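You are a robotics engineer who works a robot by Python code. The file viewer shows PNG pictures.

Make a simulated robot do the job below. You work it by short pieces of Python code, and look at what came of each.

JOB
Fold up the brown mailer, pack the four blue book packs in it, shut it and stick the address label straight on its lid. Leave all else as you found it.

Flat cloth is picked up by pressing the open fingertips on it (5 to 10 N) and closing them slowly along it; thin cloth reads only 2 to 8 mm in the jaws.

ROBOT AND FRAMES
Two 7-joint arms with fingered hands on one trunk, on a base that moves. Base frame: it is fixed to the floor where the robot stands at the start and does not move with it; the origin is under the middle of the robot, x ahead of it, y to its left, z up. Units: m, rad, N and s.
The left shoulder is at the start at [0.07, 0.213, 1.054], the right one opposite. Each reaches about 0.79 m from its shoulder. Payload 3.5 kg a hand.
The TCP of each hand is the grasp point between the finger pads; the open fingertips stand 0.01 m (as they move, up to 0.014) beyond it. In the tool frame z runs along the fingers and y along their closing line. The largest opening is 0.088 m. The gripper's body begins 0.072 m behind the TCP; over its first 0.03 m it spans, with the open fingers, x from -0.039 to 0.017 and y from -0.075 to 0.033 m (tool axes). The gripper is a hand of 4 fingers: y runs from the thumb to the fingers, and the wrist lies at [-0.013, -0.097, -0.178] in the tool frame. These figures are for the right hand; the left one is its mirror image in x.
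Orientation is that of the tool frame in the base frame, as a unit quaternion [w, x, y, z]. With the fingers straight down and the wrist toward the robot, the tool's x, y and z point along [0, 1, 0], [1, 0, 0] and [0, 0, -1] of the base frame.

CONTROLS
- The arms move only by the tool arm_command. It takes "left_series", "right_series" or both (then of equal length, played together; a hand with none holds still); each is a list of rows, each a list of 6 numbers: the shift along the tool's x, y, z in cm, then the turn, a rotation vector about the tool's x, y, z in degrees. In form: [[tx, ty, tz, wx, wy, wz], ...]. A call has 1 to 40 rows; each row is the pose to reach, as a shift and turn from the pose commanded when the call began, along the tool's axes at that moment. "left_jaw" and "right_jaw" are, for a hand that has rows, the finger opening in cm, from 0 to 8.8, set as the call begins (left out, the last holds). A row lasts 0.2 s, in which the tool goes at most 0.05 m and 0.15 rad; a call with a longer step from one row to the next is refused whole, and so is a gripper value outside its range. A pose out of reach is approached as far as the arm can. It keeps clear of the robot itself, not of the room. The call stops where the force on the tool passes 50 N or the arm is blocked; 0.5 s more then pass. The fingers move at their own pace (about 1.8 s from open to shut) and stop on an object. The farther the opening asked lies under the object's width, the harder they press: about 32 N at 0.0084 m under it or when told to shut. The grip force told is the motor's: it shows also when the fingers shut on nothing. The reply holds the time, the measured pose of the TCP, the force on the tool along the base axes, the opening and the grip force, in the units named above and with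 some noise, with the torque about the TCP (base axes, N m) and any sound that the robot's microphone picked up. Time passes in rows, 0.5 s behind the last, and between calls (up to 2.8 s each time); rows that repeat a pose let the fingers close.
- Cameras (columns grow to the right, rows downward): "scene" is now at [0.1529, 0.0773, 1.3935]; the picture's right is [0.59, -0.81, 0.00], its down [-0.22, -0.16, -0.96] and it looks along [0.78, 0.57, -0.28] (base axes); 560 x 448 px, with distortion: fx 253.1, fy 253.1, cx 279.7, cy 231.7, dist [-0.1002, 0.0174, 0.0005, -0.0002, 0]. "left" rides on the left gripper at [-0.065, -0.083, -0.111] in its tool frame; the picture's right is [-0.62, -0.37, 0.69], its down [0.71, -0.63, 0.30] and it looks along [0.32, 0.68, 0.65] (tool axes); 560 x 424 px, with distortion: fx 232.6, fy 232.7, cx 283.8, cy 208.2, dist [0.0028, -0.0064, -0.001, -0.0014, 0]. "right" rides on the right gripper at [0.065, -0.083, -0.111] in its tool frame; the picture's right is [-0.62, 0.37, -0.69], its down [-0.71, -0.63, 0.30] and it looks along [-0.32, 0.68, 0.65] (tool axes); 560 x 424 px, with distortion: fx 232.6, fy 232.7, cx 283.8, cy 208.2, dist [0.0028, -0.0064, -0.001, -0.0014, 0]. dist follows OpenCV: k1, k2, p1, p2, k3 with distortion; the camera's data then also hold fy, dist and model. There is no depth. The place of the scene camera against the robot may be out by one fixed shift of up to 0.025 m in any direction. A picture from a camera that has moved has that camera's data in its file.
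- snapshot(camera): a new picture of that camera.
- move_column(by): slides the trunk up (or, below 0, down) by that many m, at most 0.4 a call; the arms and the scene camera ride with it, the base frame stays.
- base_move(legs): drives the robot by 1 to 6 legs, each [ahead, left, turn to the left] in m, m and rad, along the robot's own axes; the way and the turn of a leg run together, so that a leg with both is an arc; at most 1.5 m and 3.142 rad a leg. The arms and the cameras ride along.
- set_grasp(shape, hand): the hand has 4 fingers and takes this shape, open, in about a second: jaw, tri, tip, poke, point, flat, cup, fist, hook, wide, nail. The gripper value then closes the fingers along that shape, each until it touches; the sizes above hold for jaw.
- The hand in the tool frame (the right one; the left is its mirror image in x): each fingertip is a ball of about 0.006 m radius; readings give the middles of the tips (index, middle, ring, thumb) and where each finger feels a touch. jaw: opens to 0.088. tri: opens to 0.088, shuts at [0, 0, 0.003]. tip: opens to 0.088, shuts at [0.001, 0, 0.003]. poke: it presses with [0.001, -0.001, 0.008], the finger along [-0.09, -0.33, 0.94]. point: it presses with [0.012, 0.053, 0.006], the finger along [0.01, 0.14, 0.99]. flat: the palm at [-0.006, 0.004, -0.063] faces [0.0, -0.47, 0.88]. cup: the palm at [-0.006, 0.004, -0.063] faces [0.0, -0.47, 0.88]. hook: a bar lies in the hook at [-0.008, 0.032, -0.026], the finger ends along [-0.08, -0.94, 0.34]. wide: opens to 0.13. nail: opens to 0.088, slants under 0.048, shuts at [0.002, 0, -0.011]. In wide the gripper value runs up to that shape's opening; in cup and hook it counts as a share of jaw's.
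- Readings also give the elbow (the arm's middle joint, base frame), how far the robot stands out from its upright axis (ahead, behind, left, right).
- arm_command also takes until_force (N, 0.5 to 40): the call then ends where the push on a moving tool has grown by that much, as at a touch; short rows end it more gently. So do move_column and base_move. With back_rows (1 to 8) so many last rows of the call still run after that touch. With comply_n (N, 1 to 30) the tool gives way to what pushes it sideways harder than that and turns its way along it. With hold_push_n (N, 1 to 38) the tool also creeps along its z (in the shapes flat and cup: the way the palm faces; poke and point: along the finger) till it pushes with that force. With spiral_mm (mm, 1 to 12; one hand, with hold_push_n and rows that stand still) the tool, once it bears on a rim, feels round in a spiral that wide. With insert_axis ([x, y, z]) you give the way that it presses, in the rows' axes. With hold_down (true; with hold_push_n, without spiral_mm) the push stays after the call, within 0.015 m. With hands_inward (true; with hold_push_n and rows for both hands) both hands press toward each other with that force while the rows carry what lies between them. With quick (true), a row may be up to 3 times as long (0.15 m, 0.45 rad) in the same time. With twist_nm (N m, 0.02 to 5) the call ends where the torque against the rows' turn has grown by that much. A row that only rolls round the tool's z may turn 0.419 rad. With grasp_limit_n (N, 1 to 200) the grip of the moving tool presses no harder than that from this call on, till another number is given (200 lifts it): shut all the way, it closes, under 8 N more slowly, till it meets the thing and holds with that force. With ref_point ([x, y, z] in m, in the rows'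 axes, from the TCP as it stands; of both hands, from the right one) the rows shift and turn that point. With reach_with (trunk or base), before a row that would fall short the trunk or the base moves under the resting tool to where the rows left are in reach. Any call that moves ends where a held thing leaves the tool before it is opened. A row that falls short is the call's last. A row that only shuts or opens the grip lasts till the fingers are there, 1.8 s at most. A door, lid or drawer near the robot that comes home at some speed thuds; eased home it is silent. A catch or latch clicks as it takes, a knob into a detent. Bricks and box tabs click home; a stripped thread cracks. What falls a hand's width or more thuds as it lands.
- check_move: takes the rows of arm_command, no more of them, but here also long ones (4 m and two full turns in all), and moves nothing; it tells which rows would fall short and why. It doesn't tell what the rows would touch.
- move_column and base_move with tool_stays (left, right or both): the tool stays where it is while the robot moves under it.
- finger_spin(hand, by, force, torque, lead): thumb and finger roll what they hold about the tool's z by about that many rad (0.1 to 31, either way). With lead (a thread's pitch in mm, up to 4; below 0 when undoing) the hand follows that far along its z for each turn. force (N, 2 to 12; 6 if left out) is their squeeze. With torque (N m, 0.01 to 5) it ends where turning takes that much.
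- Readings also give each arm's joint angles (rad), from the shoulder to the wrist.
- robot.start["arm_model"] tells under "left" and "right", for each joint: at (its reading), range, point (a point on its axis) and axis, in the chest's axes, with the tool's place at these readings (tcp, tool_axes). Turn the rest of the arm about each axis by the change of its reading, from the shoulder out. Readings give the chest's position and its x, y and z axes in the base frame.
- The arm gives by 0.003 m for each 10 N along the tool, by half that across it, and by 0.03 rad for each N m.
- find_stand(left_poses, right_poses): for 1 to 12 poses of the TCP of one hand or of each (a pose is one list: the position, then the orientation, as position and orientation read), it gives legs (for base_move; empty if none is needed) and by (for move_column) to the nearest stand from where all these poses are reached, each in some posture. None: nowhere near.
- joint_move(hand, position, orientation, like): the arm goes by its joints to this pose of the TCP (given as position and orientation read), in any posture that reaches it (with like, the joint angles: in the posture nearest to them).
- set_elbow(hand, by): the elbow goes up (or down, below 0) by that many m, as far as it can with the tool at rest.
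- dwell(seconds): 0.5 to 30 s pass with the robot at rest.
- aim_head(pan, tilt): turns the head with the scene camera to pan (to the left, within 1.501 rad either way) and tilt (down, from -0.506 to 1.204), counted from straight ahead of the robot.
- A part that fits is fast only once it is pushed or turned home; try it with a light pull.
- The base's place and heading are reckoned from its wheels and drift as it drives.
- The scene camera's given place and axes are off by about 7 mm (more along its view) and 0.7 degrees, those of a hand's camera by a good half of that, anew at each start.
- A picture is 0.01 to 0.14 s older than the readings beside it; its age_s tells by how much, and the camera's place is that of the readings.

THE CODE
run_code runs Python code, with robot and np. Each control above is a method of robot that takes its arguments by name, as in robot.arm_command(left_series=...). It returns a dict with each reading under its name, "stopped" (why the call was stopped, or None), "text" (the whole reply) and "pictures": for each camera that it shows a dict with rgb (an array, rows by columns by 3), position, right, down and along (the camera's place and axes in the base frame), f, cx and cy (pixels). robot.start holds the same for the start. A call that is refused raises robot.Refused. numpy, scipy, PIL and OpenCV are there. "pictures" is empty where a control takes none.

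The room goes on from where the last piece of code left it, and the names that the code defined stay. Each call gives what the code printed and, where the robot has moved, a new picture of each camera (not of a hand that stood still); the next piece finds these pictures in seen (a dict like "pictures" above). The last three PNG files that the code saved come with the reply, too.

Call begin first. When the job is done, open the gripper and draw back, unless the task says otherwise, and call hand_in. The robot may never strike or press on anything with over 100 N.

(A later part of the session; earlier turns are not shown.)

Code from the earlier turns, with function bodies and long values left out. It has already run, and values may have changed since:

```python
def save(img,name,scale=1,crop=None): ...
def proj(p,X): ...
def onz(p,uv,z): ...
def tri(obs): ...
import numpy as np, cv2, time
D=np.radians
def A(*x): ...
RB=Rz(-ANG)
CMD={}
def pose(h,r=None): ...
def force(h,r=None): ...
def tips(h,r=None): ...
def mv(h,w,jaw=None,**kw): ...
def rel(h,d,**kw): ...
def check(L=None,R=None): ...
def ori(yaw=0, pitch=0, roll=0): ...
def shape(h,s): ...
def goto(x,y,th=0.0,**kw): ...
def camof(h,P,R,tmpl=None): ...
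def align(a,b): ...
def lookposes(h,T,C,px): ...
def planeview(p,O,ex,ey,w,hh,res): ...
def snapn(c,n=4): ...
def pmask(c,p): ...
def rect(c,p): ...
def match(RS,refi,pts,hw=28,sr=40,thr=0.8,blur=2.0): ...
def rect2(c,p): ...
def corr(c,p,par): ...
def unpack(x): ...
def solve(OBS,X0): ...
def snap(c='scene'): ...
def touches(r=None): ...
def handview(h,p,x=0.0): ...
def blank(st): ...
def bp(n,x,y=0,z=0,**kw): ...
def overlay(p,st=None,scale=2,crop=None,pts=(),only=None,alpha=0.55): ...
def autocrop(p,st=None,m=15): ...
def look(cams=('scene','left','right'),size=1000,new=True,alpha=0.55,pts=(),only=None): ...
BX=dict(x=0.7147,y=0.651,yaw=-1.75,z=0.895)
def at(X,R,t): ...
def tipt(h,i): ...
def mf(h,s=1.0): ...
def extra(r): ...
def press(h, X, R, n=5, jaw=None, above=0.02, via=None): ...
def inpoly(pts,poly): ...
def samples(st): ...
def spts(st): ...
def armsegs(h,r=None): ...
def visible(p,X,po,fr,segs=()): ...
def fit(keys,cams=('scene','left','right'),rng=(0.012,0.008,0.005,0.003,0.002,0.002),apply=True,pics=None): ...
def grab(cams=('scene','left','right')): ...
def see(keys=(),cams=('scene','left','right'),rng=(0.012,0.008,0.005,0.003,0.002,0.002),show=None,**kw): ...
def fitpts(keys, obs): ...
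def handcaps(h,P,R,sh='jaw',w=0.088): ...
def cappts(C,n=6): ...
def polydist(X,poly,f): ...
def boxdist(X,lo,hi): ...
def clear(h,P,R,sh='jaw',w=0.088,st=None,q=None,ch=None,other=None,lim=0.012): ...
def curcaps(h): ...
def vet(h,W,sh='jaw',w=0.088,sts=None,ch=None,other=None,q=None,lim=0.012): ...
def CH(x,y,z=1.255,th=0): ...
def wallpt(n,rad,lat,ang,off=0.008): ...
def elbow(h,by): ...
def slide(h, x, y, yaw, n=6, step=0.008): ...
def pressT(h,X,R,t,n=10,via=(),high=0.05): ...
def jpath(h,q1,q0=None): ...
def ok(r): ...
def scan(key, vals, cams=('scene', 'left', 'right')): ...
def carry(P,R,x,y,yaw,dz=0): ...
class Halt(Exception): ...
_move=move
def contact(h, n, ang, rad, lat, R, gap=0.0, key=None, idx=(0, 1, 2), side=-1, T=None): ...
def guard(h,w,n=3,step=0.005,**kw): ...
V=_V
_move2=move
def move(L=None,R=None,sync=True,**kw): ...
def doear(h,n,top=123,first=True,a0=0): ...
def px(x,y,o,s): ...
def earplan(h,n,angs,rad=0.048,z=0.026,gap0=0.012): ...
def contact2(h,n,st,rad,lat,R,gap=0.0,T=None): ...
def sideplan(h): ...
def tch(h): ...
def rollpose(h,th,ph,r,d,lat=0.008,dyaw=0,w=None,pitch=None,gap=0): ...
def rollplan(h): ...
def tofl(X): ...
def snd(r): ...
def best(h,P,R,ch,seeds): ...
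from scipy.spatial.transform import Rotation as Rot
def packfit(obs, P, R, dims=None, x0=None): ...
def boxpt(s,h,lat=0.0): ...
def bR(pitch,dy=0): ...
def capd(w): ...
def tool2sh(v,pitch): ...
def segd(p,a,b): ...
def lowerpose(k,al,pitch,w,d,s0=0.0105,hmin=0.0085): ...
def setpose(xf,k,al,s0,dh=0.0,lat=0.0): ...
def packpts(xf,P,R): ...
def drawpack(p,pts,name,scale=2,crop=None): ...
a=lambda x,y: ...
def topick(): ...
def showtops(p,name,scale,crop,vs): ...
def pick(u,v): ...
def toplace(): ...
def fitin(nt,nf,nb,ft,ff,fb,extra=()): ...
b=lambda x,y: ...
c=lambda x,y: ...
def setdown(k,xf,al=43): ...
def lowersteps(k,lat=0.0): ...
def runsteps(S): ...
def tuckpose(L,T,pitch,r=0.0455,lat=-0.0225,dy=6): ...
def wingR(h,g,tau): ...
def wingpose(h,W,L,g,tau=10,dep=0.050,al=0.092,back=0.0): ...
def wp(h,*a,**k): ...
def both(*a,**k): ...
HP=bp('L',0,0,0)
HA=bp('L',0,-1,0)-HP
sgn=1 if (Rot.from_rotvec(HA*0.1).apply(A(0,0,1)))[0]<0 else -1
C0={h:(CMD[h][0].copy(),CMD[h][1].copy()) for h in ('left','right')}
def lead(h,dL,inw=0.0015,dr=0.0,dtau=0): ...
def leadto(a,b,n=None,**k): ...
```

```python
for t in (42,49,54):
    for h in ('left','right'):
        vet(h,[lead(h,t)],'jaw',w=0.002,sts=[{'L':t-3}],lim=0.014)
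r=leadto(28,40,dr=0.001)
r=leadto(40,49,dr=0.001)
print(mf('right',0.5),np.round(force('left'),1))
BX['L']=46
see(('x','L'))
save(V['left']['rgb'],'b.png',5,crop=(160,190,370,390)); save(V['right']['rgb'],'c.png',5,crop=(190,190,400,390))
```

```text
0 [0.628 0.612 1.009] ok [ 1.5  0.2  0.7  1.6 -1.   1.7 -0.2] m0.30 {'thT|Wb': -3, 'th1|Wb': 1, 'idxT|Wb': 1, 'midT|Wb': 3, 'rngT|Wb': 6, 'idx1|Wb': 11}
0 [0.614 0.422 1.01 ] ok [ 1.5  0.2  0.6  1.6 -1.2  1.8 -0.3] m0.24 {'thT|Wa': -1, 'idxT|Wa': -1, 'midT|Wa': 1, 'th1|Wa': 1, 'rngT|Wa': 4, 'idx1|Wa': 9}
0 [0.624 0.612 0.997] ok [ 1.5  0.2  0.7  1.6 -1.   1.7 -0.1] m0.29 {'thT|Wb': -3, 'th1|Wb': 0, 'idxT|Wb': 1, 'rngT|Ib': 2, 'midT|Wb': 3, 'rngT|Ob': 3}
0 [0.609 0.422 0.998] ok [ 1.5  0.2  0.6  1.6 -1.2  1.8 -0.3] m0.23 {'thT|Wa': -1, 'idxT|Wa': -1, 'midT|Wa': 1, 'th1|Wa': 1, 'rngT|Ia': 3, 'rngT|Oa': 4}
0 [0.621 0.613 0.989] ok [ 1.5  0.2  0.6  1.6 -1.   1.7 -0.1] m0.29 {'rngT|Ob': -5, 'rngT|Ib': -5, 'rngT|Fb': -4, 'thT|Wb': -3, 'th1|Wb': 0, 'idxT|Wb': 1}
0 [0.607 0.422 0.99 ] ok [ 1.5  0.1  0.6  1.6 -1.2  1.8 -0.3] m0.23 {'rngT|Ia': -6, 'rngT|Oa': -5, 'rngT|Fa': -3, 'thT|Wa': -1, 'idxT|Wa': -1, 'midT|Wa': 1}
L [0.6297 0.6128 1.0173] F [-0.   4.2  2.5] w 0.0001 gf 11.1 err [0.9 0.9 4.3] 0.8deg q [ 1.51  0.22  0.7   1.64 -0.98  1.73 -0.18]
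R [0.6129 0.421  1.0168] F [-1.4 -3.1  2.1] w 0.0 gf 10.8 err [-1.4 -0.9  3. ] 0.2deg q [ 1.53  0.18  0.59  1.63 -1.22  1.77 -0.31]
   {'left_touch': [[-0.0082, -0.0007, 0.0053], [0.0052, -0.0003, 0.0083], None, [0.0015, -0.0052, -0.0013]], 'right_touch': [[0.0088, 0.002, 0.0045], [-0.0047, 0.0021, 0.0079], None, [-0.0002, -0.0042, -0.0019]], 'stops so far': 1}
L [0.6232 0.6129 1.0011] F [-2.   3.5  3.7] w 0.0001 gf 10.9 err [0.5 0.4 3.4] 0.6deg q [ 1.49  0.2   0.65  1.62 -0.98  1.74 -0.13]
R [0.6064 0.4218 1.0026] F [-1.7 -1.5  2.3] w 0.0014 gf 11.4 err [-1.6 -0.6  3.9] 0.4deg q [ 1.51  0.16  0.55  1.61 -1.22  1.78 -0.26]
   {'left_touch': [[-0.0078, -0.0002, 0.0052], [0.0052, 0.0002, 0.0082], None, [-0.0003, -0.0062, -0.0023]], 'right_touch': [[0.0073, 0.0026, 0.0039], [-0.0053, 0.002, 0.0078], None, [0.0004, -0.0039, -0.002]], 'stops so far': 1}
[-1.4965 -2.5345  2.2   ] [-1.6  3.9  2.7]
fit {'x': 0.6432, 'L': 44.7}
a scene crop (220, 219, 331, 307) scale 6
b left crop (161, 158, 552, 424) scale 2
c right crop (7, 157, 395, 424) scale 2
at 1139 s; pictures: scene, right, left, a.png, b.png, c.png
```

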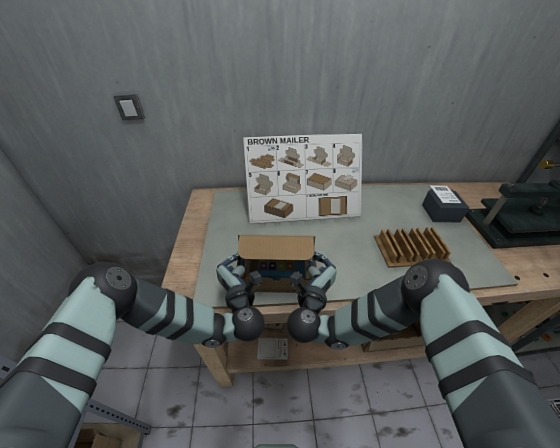

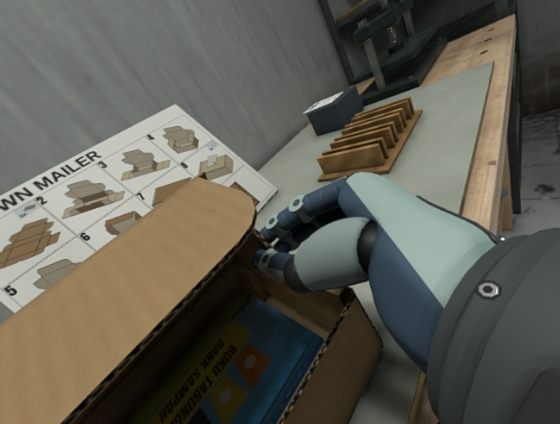

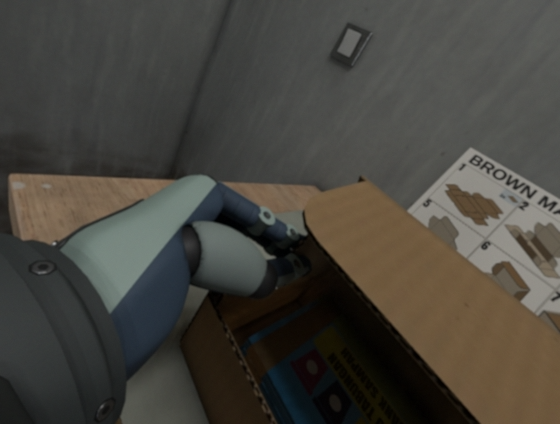

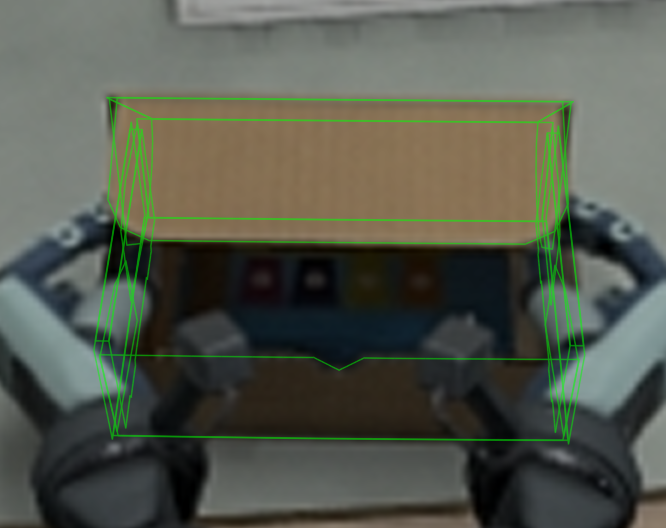

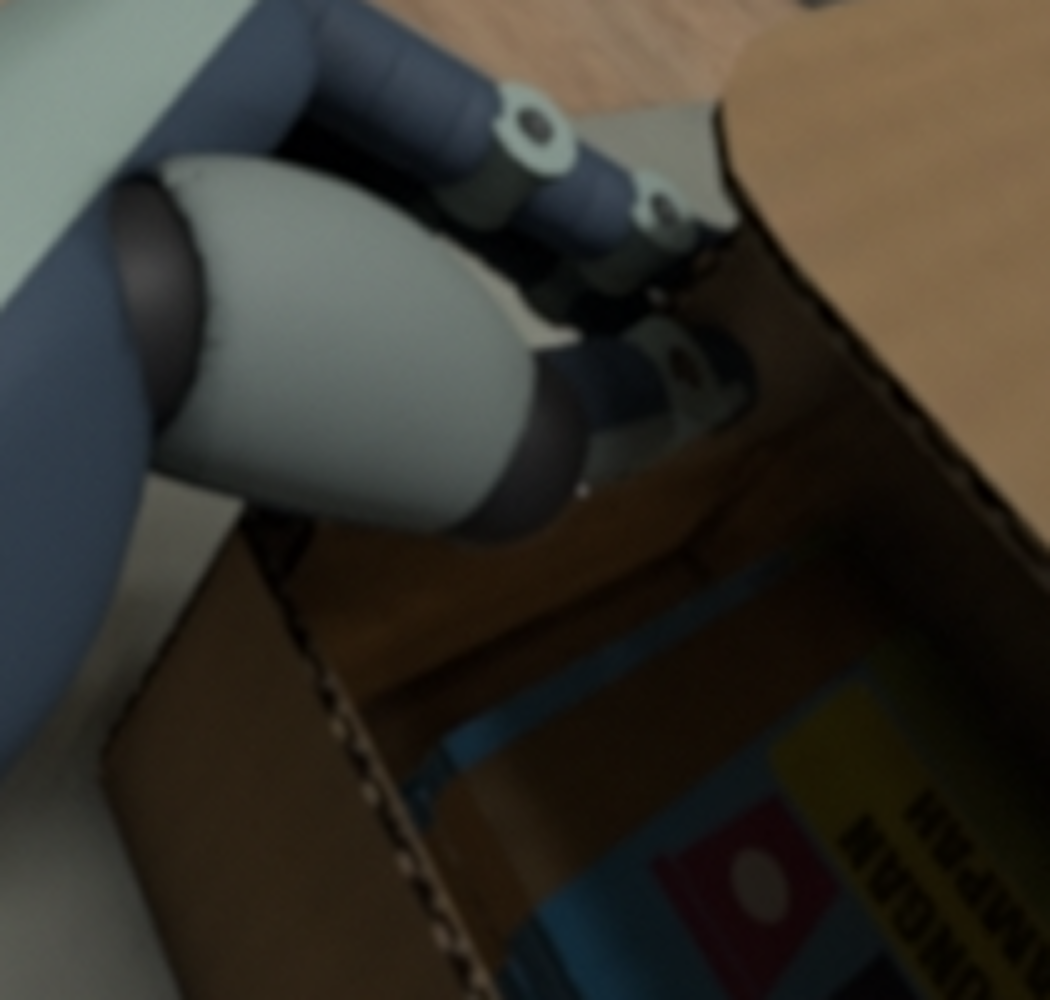

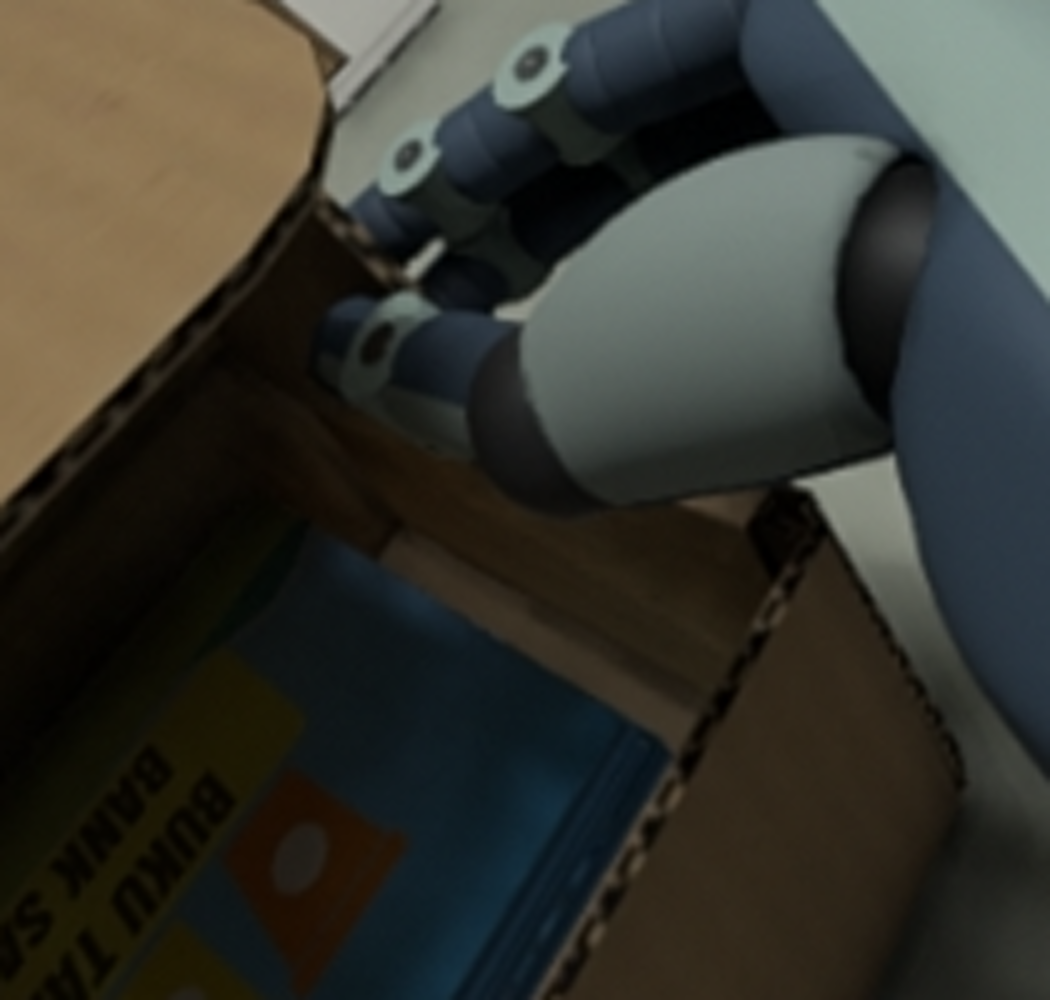

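```python
for inw in (-0.001,-0.0035,-0.006):
    r=move(L=lead('left',49,inw=inw,dr=0.001),R=lead('right',49,inw=inw,dr=0.001),step=0.002,hold=4,sync=False,quiet=True)
    print(inw,np.round(RB@np.array(r['left_mean force']),1) if 'RB' in globals() else r['left_mean force'],np.round(RB@np.array(r['right_mean force']),1),np.round(tofl(tips('left')[0])[1],4),np.round(tofl(tips('right')[0])[1],4))
grab()
def bright(im,g=0.55): return (255*(im/255.)**g).astype(np.uint8)
save(bright(snapn('left')['rgb']),'b.png',8,crop=(220,220,350,340)); save(bright(snapn('right')['rgb']),'c.png',8,crop=(220,220,350,340))
```

```text
-0.001 [-1.7  2.4  2.2] [-1.8 -1.8  2.1] -0.0997 0.0996
-0.0035 [-1.1  2.4  3.1] [-1.3 -1.1  0.4] -0.1018 0.101
-0.006 [-2.   1.4  2.3] [-0.3 -0.3  1.2] -0.1044 0.1035
at 1144 s; pictures: scene, right, left, b.png, c.png
```

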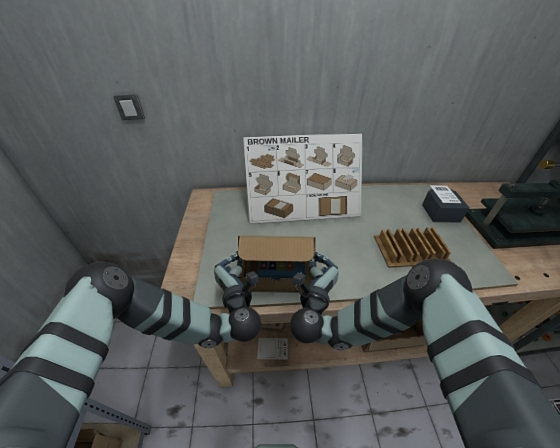

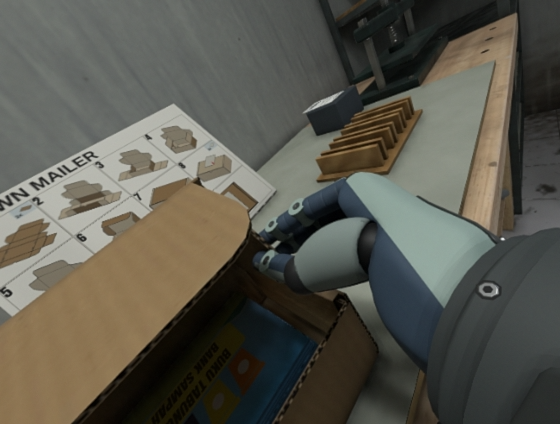

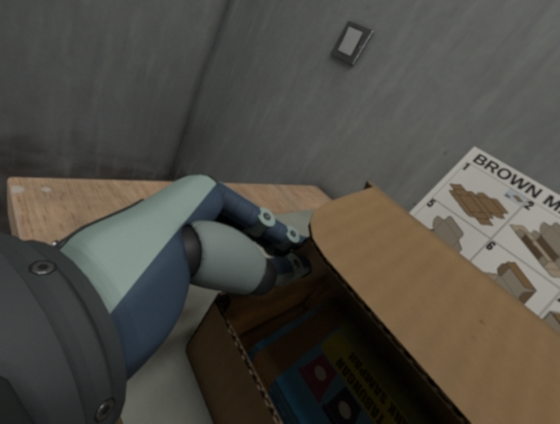

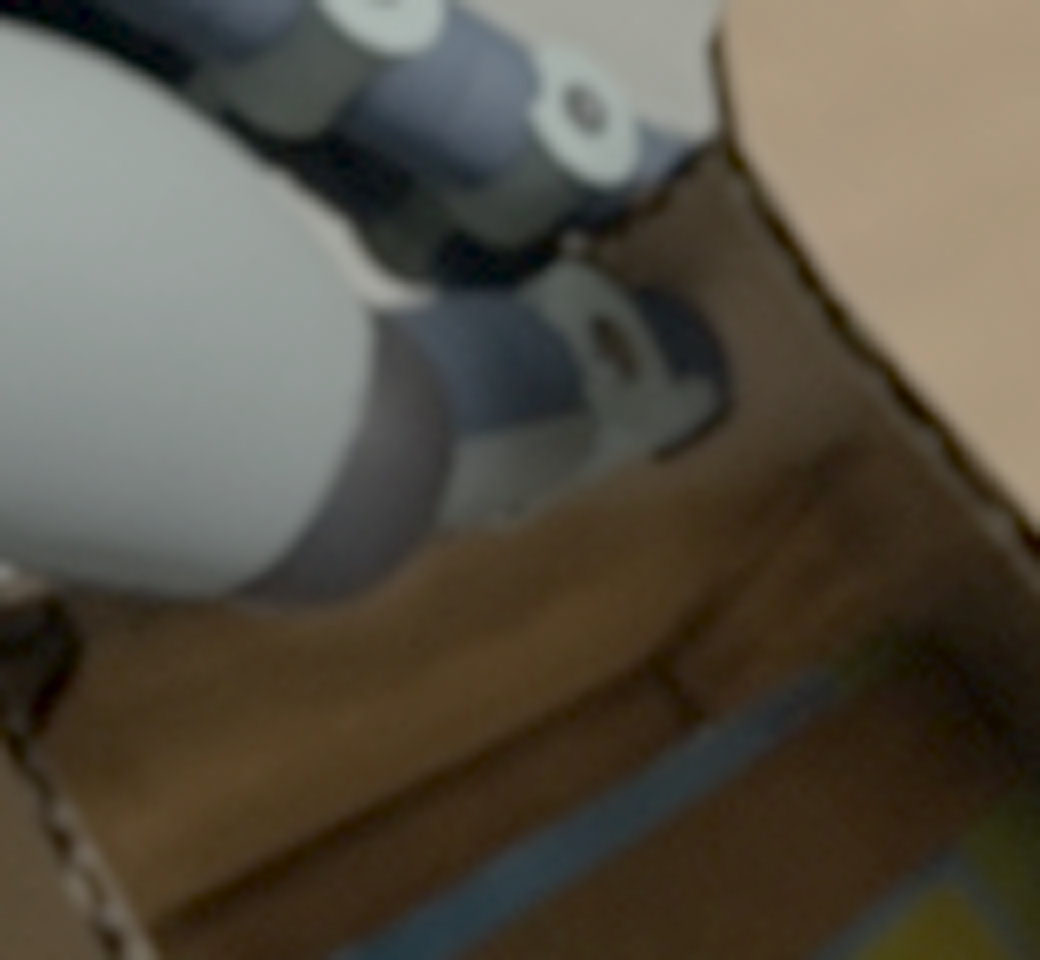

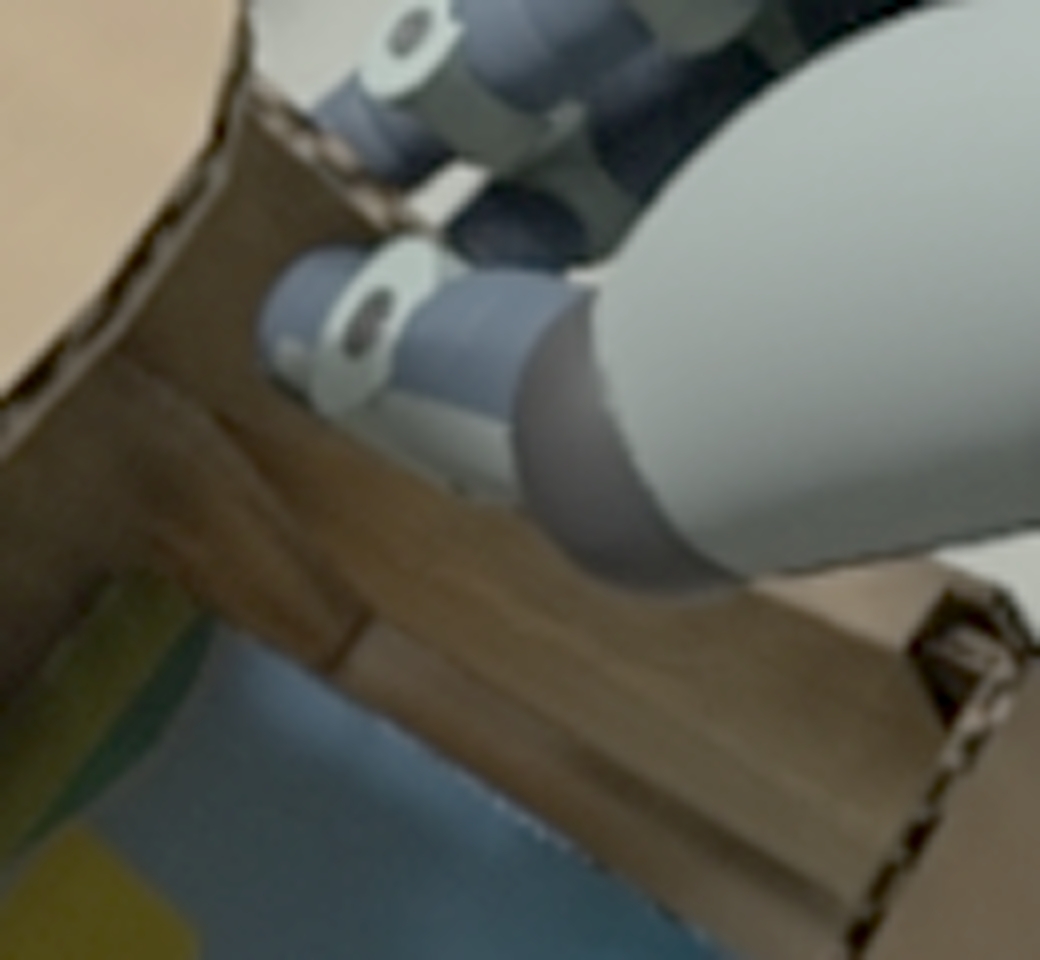

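```python
import inspect
print(BX)
for h in ('left','right'):
    print(h, pose(h), force(h))
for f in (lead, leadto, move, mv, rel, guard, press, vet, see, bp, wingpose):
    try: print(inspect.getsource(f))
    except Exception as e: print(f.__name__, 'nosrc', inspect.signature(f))
for c in ('scene','left','right'):
    p=snap(c)
    save(p['rgb'],c+'_now',2)
```

```text
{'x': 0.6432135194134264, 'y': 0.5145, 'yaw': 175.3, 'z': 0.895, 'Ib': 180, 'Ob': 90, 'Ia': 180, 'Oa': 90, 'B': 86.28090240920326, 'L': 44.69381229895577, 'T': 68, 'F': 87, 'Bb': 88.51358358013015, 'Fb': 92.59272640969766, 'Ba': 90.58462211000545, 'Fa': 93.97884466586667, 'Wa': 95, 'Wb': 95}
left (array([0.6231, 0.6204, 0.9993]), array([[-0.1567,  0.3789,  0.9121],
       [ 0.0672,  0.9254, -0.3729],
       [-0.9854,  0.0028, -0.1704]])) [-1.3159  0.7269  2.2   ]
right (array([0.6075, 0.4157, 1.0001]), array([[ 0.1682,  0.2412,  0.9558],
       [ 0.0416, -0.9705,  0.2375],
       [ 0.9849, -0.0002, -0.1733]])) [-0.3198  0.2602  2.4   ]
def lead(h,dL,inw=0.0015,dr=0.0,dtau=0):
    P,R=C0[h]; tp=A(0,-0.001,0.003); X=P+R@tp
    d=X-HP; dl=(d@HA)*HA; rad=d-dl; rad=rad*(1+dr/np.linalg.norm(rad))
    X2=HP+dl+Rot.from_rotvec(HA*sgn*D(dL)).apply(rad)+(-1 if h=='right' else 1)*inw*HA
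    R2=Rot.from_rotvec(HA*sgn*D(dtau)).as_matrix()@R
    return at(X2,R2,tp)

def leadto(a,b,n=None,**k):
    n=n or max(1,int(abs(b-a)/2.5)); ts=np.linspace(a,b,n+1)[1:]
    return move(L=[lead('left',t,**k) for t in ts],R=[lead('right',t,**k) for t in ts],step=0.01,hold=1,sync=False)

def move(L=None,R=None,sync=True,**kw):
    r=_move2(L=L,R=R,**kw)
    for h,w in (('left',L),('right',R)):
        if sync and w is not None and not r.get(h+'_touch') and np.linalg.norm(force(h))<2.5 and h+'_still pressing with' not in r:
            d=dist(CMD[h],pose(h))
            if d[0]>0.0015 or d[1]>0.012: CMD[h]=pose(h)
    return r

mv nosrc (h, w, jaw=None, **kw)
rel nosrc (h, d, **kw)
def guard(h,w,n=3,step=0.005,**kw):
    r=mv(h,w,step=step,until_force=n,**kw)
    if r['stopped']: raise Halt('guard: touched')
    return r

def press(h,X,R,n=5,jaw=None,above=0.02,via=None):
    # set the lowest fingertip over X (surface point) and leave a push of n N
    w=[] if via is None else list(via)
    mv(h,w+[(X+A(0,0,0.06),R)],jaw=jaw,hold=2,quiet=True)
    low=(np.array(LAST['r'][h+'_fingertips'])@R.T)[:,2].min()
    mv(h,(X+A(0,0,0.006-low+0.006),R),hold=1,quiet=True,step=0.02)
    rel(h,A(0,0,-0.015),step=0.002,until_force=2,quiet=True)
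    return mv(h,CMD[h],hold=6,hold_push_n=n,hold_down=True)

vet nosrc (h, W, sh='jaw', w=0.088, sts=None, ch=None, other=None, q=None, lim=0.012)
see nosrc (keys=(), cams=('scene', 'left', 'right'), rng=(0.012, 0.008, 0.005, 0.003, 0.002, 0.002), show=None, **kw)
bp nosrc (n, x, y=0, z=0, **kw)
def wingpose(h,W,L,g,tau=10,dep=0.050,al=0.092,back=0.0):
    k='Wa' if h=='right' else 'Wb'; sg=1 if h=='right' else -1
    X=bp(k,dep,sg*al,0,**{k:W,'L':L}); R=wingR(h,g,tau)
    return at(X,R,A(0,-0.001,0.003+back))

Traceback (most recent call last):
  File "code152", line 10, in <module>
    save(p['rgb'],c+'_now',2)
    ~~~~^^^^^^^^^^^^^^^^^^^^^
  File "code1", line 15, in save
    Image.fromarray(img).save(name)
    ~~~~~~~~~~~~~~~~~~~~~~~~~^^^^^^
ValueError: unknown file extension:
at 1144 s; pictures: none, as the robot has not moved
```

```python
for c in ('scene','left','right'):
    p=snap(c)
    save(p['rgb'],c+'_now.png',2)
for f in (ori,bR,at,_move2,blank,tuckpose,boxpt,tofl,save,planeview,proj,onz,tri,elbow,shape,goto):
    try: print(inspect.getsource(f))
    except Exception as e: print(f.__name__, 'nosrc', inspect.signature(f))
```

```text
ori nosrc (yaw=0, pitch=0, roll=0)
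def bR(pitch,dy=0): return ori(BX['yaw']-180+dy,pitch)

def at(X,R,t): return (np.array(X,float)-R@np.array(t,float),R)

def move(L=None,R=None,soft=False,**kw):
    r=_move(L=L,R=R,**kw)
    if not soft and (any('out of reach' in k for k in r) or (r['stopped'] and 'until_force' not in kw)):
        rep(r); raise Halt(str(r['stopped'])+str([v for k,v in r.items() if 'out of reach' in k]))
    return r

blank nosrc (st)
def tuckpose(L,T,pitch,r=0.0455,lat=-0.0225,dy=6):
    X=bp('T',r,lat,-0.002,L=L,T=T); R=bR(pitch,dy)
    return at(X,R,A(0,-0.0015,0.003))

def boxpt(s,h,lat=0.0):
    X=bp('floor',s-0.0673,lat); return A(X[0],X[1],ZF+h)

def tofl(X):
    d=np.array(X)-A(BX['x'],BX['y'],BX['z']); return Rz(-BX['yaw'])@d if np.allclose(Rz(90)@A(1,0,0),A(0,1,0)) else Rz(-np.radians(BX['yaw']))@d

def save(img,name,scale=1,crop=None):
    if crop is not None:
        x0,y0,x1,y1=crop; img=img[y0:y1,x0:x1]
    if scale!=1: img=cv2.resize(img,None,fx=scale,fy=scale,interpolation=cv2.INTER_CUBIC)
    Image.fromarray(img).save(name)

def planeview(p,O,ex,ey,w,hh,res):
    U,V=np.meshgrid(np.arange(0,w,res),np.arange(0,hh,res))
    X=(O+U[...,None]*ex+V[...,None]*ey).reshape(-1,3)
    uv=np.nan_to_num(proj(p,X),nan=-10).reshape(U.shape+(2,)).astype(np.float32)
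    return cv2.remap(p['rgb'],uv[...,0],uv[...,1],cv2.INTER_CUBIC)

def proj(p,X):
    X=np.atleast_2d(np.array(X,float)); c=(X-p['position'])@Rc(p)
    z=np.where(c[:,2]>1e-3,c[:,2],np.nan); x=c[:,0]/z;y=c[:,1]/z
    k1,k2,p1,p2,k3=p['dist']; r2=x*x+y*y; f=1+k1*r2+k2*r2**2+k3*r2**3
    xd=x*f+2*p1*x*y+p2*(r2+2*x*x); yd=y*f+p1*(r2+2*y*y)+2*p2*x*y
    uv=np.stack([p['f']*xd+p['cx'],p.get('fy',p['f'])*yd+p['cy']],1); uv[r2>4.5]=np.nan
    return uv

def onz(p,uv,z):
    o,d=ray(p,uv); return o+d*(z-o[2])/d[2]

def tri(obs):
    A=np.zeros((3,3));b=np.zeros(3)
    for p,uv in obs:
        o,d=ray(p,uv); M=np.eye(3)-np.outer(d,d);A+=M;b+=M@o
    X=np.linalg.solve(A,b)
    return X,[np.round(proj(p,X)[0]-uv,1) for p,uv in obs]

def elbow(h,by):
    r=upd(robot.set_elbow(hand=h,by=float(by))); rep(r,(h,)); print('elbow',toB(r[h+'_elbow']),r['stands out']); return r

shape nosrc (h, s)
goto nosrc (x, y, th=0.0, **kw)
at 1144 s; pictures: scene_now.png, left_now.png, right_now.png
```

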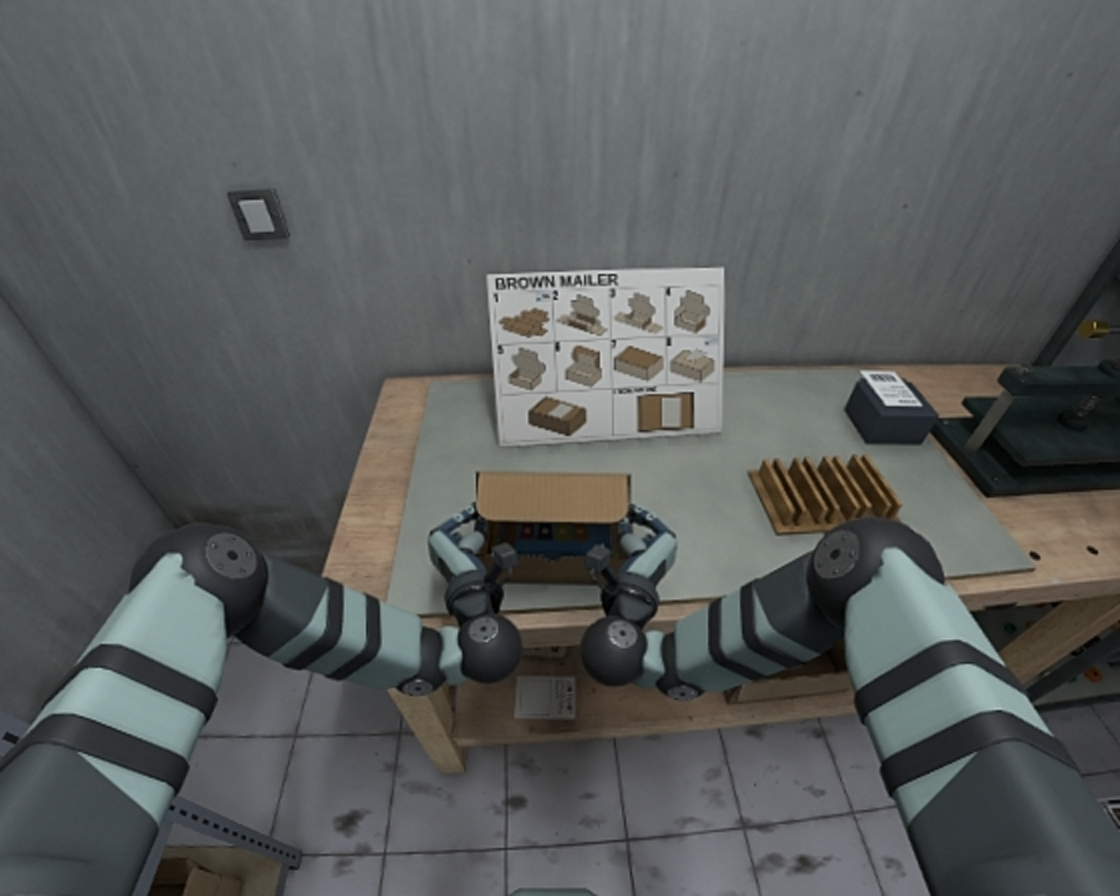

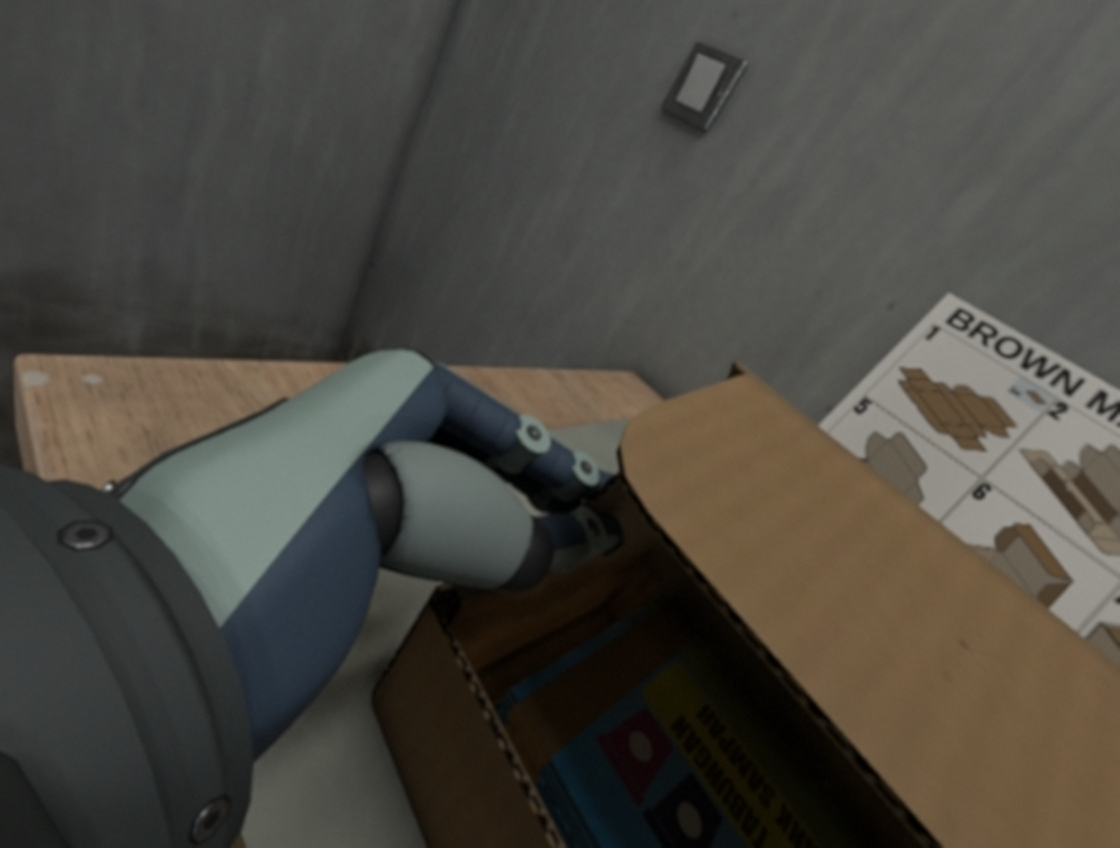

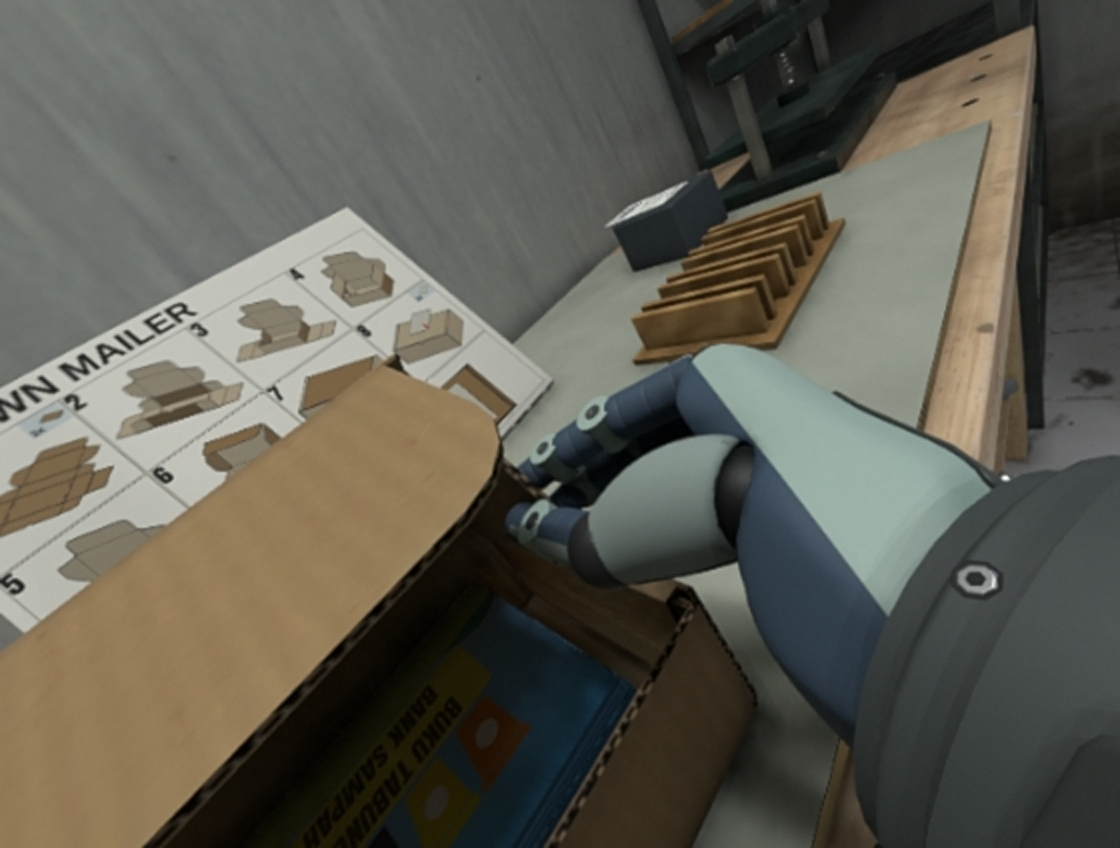

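```python
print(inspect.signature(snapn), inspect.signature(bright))
pl=snapn('left'); pr=snapn('right')
def gam(img,g=0.45,mx=120):
    x=np.clip(img.astype(float)/mx,0,1)**g
    return (x*255).astype(np.uint8)
save(gam(pl['rgb']),'l.png',5,(200,200,400,380))
save(gam(pr['rgb']),'r.png',5,(180,190,380,370))
polys,frames=blank(BX)
print(polys.keys())
for k in ('Wa','Wb','Ia','Ib','L','T'):
    print(k,np.round([tofl(x) for x in polys[k]],4).tolist())
```

```text
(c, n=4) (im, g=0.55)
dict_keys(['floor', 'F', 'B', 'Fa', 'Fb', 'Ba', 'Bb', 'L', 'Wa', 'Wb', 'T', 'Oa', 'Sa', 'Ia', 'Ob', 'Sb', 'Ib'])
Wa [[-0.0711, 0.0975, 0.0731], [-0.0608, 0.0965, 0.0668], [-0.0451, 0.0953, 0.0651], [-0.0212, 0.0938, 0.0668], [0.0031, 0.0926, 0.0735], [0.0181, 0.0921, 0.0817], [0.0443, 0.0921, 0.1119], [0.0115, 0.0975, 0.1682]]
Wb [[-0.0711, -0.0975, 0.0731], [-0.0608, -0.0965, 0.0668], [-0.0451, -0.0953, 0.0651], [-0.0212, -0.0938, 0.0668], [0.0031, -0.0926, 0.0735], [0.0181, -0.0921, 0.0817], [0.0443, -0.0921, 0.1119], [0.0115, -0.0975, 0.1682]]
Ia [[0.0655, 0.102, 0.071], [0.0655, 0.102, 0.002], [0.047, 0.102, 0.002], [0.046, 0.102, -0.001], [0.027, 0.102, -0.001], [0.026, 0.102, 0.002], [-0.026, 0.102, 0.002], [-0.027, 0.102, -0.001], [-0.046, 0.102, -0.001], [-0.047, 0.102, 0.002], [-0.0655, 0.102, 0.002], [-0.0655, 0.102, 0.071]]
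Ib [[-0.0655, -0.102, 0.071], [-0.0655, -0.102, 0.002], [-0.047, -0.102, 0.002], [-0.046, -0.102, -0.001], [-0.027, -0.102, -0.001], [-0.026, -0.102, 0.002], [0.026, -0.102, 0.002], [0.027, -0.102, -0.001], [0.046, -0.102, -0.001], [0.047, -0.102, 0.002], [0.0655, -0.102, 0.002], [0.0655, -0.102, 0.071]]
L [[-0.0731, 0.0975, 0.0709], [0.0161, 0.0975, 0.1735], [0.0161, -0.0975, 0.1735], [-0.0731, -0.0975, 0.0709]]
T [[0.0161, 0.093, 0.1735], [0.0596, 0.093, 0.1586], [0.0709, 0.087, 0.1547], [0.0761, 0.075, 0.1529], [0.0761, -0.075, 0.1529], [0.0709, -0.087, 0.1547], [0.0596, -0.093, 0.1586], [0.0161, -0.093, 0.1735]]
at 1144 s; pictures: l.png, r.png
```

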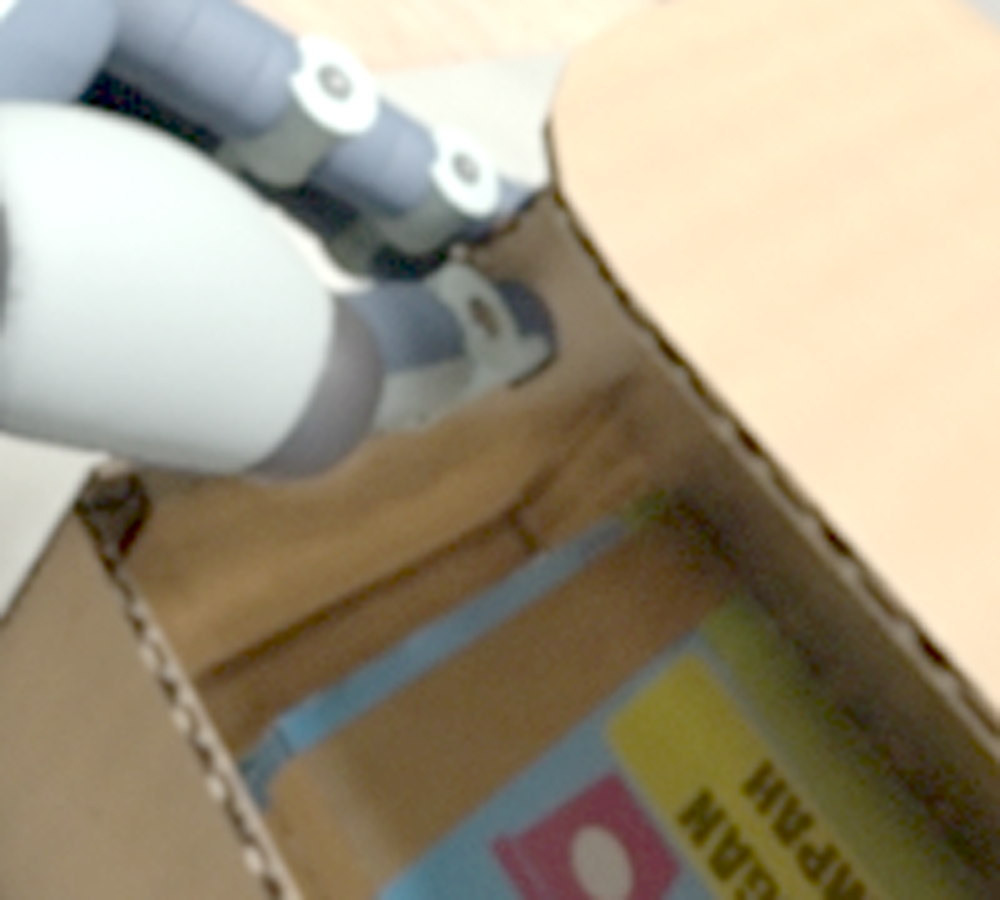

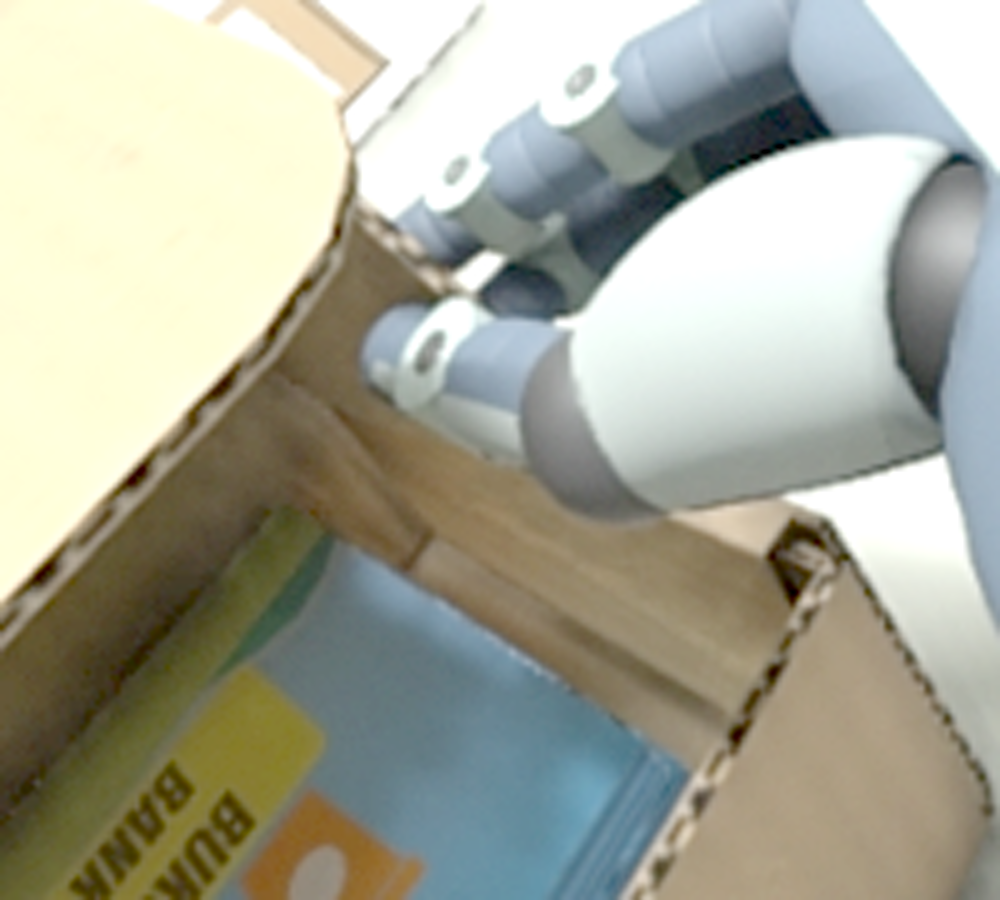

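```python
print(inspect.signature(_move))
print(tips('left'), tips('right'))
r=move(L=[CMD['left']],lj=0.022,hold=5,sync=False)
print(r['text'])
pl2=snapn('left'); pr2=snapn('right')
save(gam(pl2['rgb']),'l.png',5,(200,200,400,380))
save(gam(pr2['rgb']),'r.png',5,(180,190,380,370))
```

```text
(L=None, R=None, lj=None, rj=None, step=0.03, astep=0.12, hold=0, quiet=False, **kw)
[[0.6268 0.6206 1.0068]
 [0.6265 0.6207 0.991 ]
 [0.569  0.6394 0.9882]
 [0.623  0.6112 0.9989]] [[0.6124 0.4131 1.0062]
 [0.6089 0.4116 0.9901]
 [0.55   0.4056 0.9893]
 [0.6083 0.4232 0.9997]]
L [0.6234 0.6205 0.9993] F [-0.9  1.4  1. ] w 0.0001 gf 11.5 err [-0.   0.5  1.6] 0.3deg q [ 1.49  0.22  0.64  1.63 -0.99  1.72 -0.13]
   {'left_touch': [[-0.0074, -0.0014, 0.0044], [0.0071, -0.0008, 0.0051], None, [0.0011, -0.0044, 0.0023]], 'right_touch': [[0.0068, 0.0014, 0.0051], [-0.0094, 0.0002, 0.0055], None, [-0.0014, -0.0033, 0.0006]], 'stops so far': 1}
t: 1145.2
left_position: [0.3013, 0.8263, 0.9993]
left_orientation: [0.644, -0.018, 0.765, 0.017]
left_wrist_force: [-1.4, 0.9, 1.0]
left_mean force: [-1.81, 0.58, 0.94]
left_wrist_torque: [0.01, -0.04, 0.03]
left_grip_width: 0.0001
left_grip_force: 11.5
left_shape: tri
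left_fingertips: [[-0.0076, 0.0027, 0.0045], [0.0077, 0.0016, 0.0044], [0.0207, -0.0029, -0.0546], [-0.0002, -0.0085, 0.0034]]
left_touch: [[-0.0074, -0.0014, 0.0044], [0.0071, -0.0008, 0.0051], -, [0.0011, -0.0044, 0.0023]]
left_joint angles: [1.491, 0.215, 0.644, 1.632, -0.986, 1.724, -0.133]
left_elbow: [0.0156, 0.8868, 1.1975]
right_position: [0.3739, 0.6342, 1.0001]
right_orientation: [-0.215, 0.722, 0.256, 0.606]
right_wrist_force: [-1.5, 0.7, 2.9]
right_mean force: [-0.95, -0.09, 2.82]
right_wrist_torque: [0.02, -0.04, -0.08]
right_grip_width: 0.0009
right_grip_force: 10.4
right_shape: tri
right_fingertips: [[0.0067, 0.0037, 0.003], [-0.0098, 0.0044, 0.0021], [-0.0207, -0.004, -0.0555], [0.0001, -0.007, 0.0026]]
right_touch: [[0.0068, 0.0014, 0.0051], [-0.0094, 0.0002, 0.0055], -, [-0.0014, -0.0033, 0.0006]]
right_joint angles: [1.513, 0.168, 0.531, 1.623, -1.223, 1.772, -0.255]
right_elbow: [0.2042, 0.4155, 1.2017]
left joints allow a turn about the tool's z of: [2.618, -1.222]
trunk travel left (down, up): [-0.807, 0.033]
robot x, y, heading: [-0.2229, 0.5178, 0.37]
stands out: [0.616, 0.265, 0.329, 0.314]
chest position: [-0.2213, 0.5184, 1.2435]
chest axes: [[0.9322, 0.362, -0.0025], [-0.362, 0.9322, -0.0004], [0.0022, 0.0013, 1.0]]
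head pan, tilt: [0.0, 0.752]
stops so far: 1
at 1145 s; pictures: scene, l.png, r.png
```

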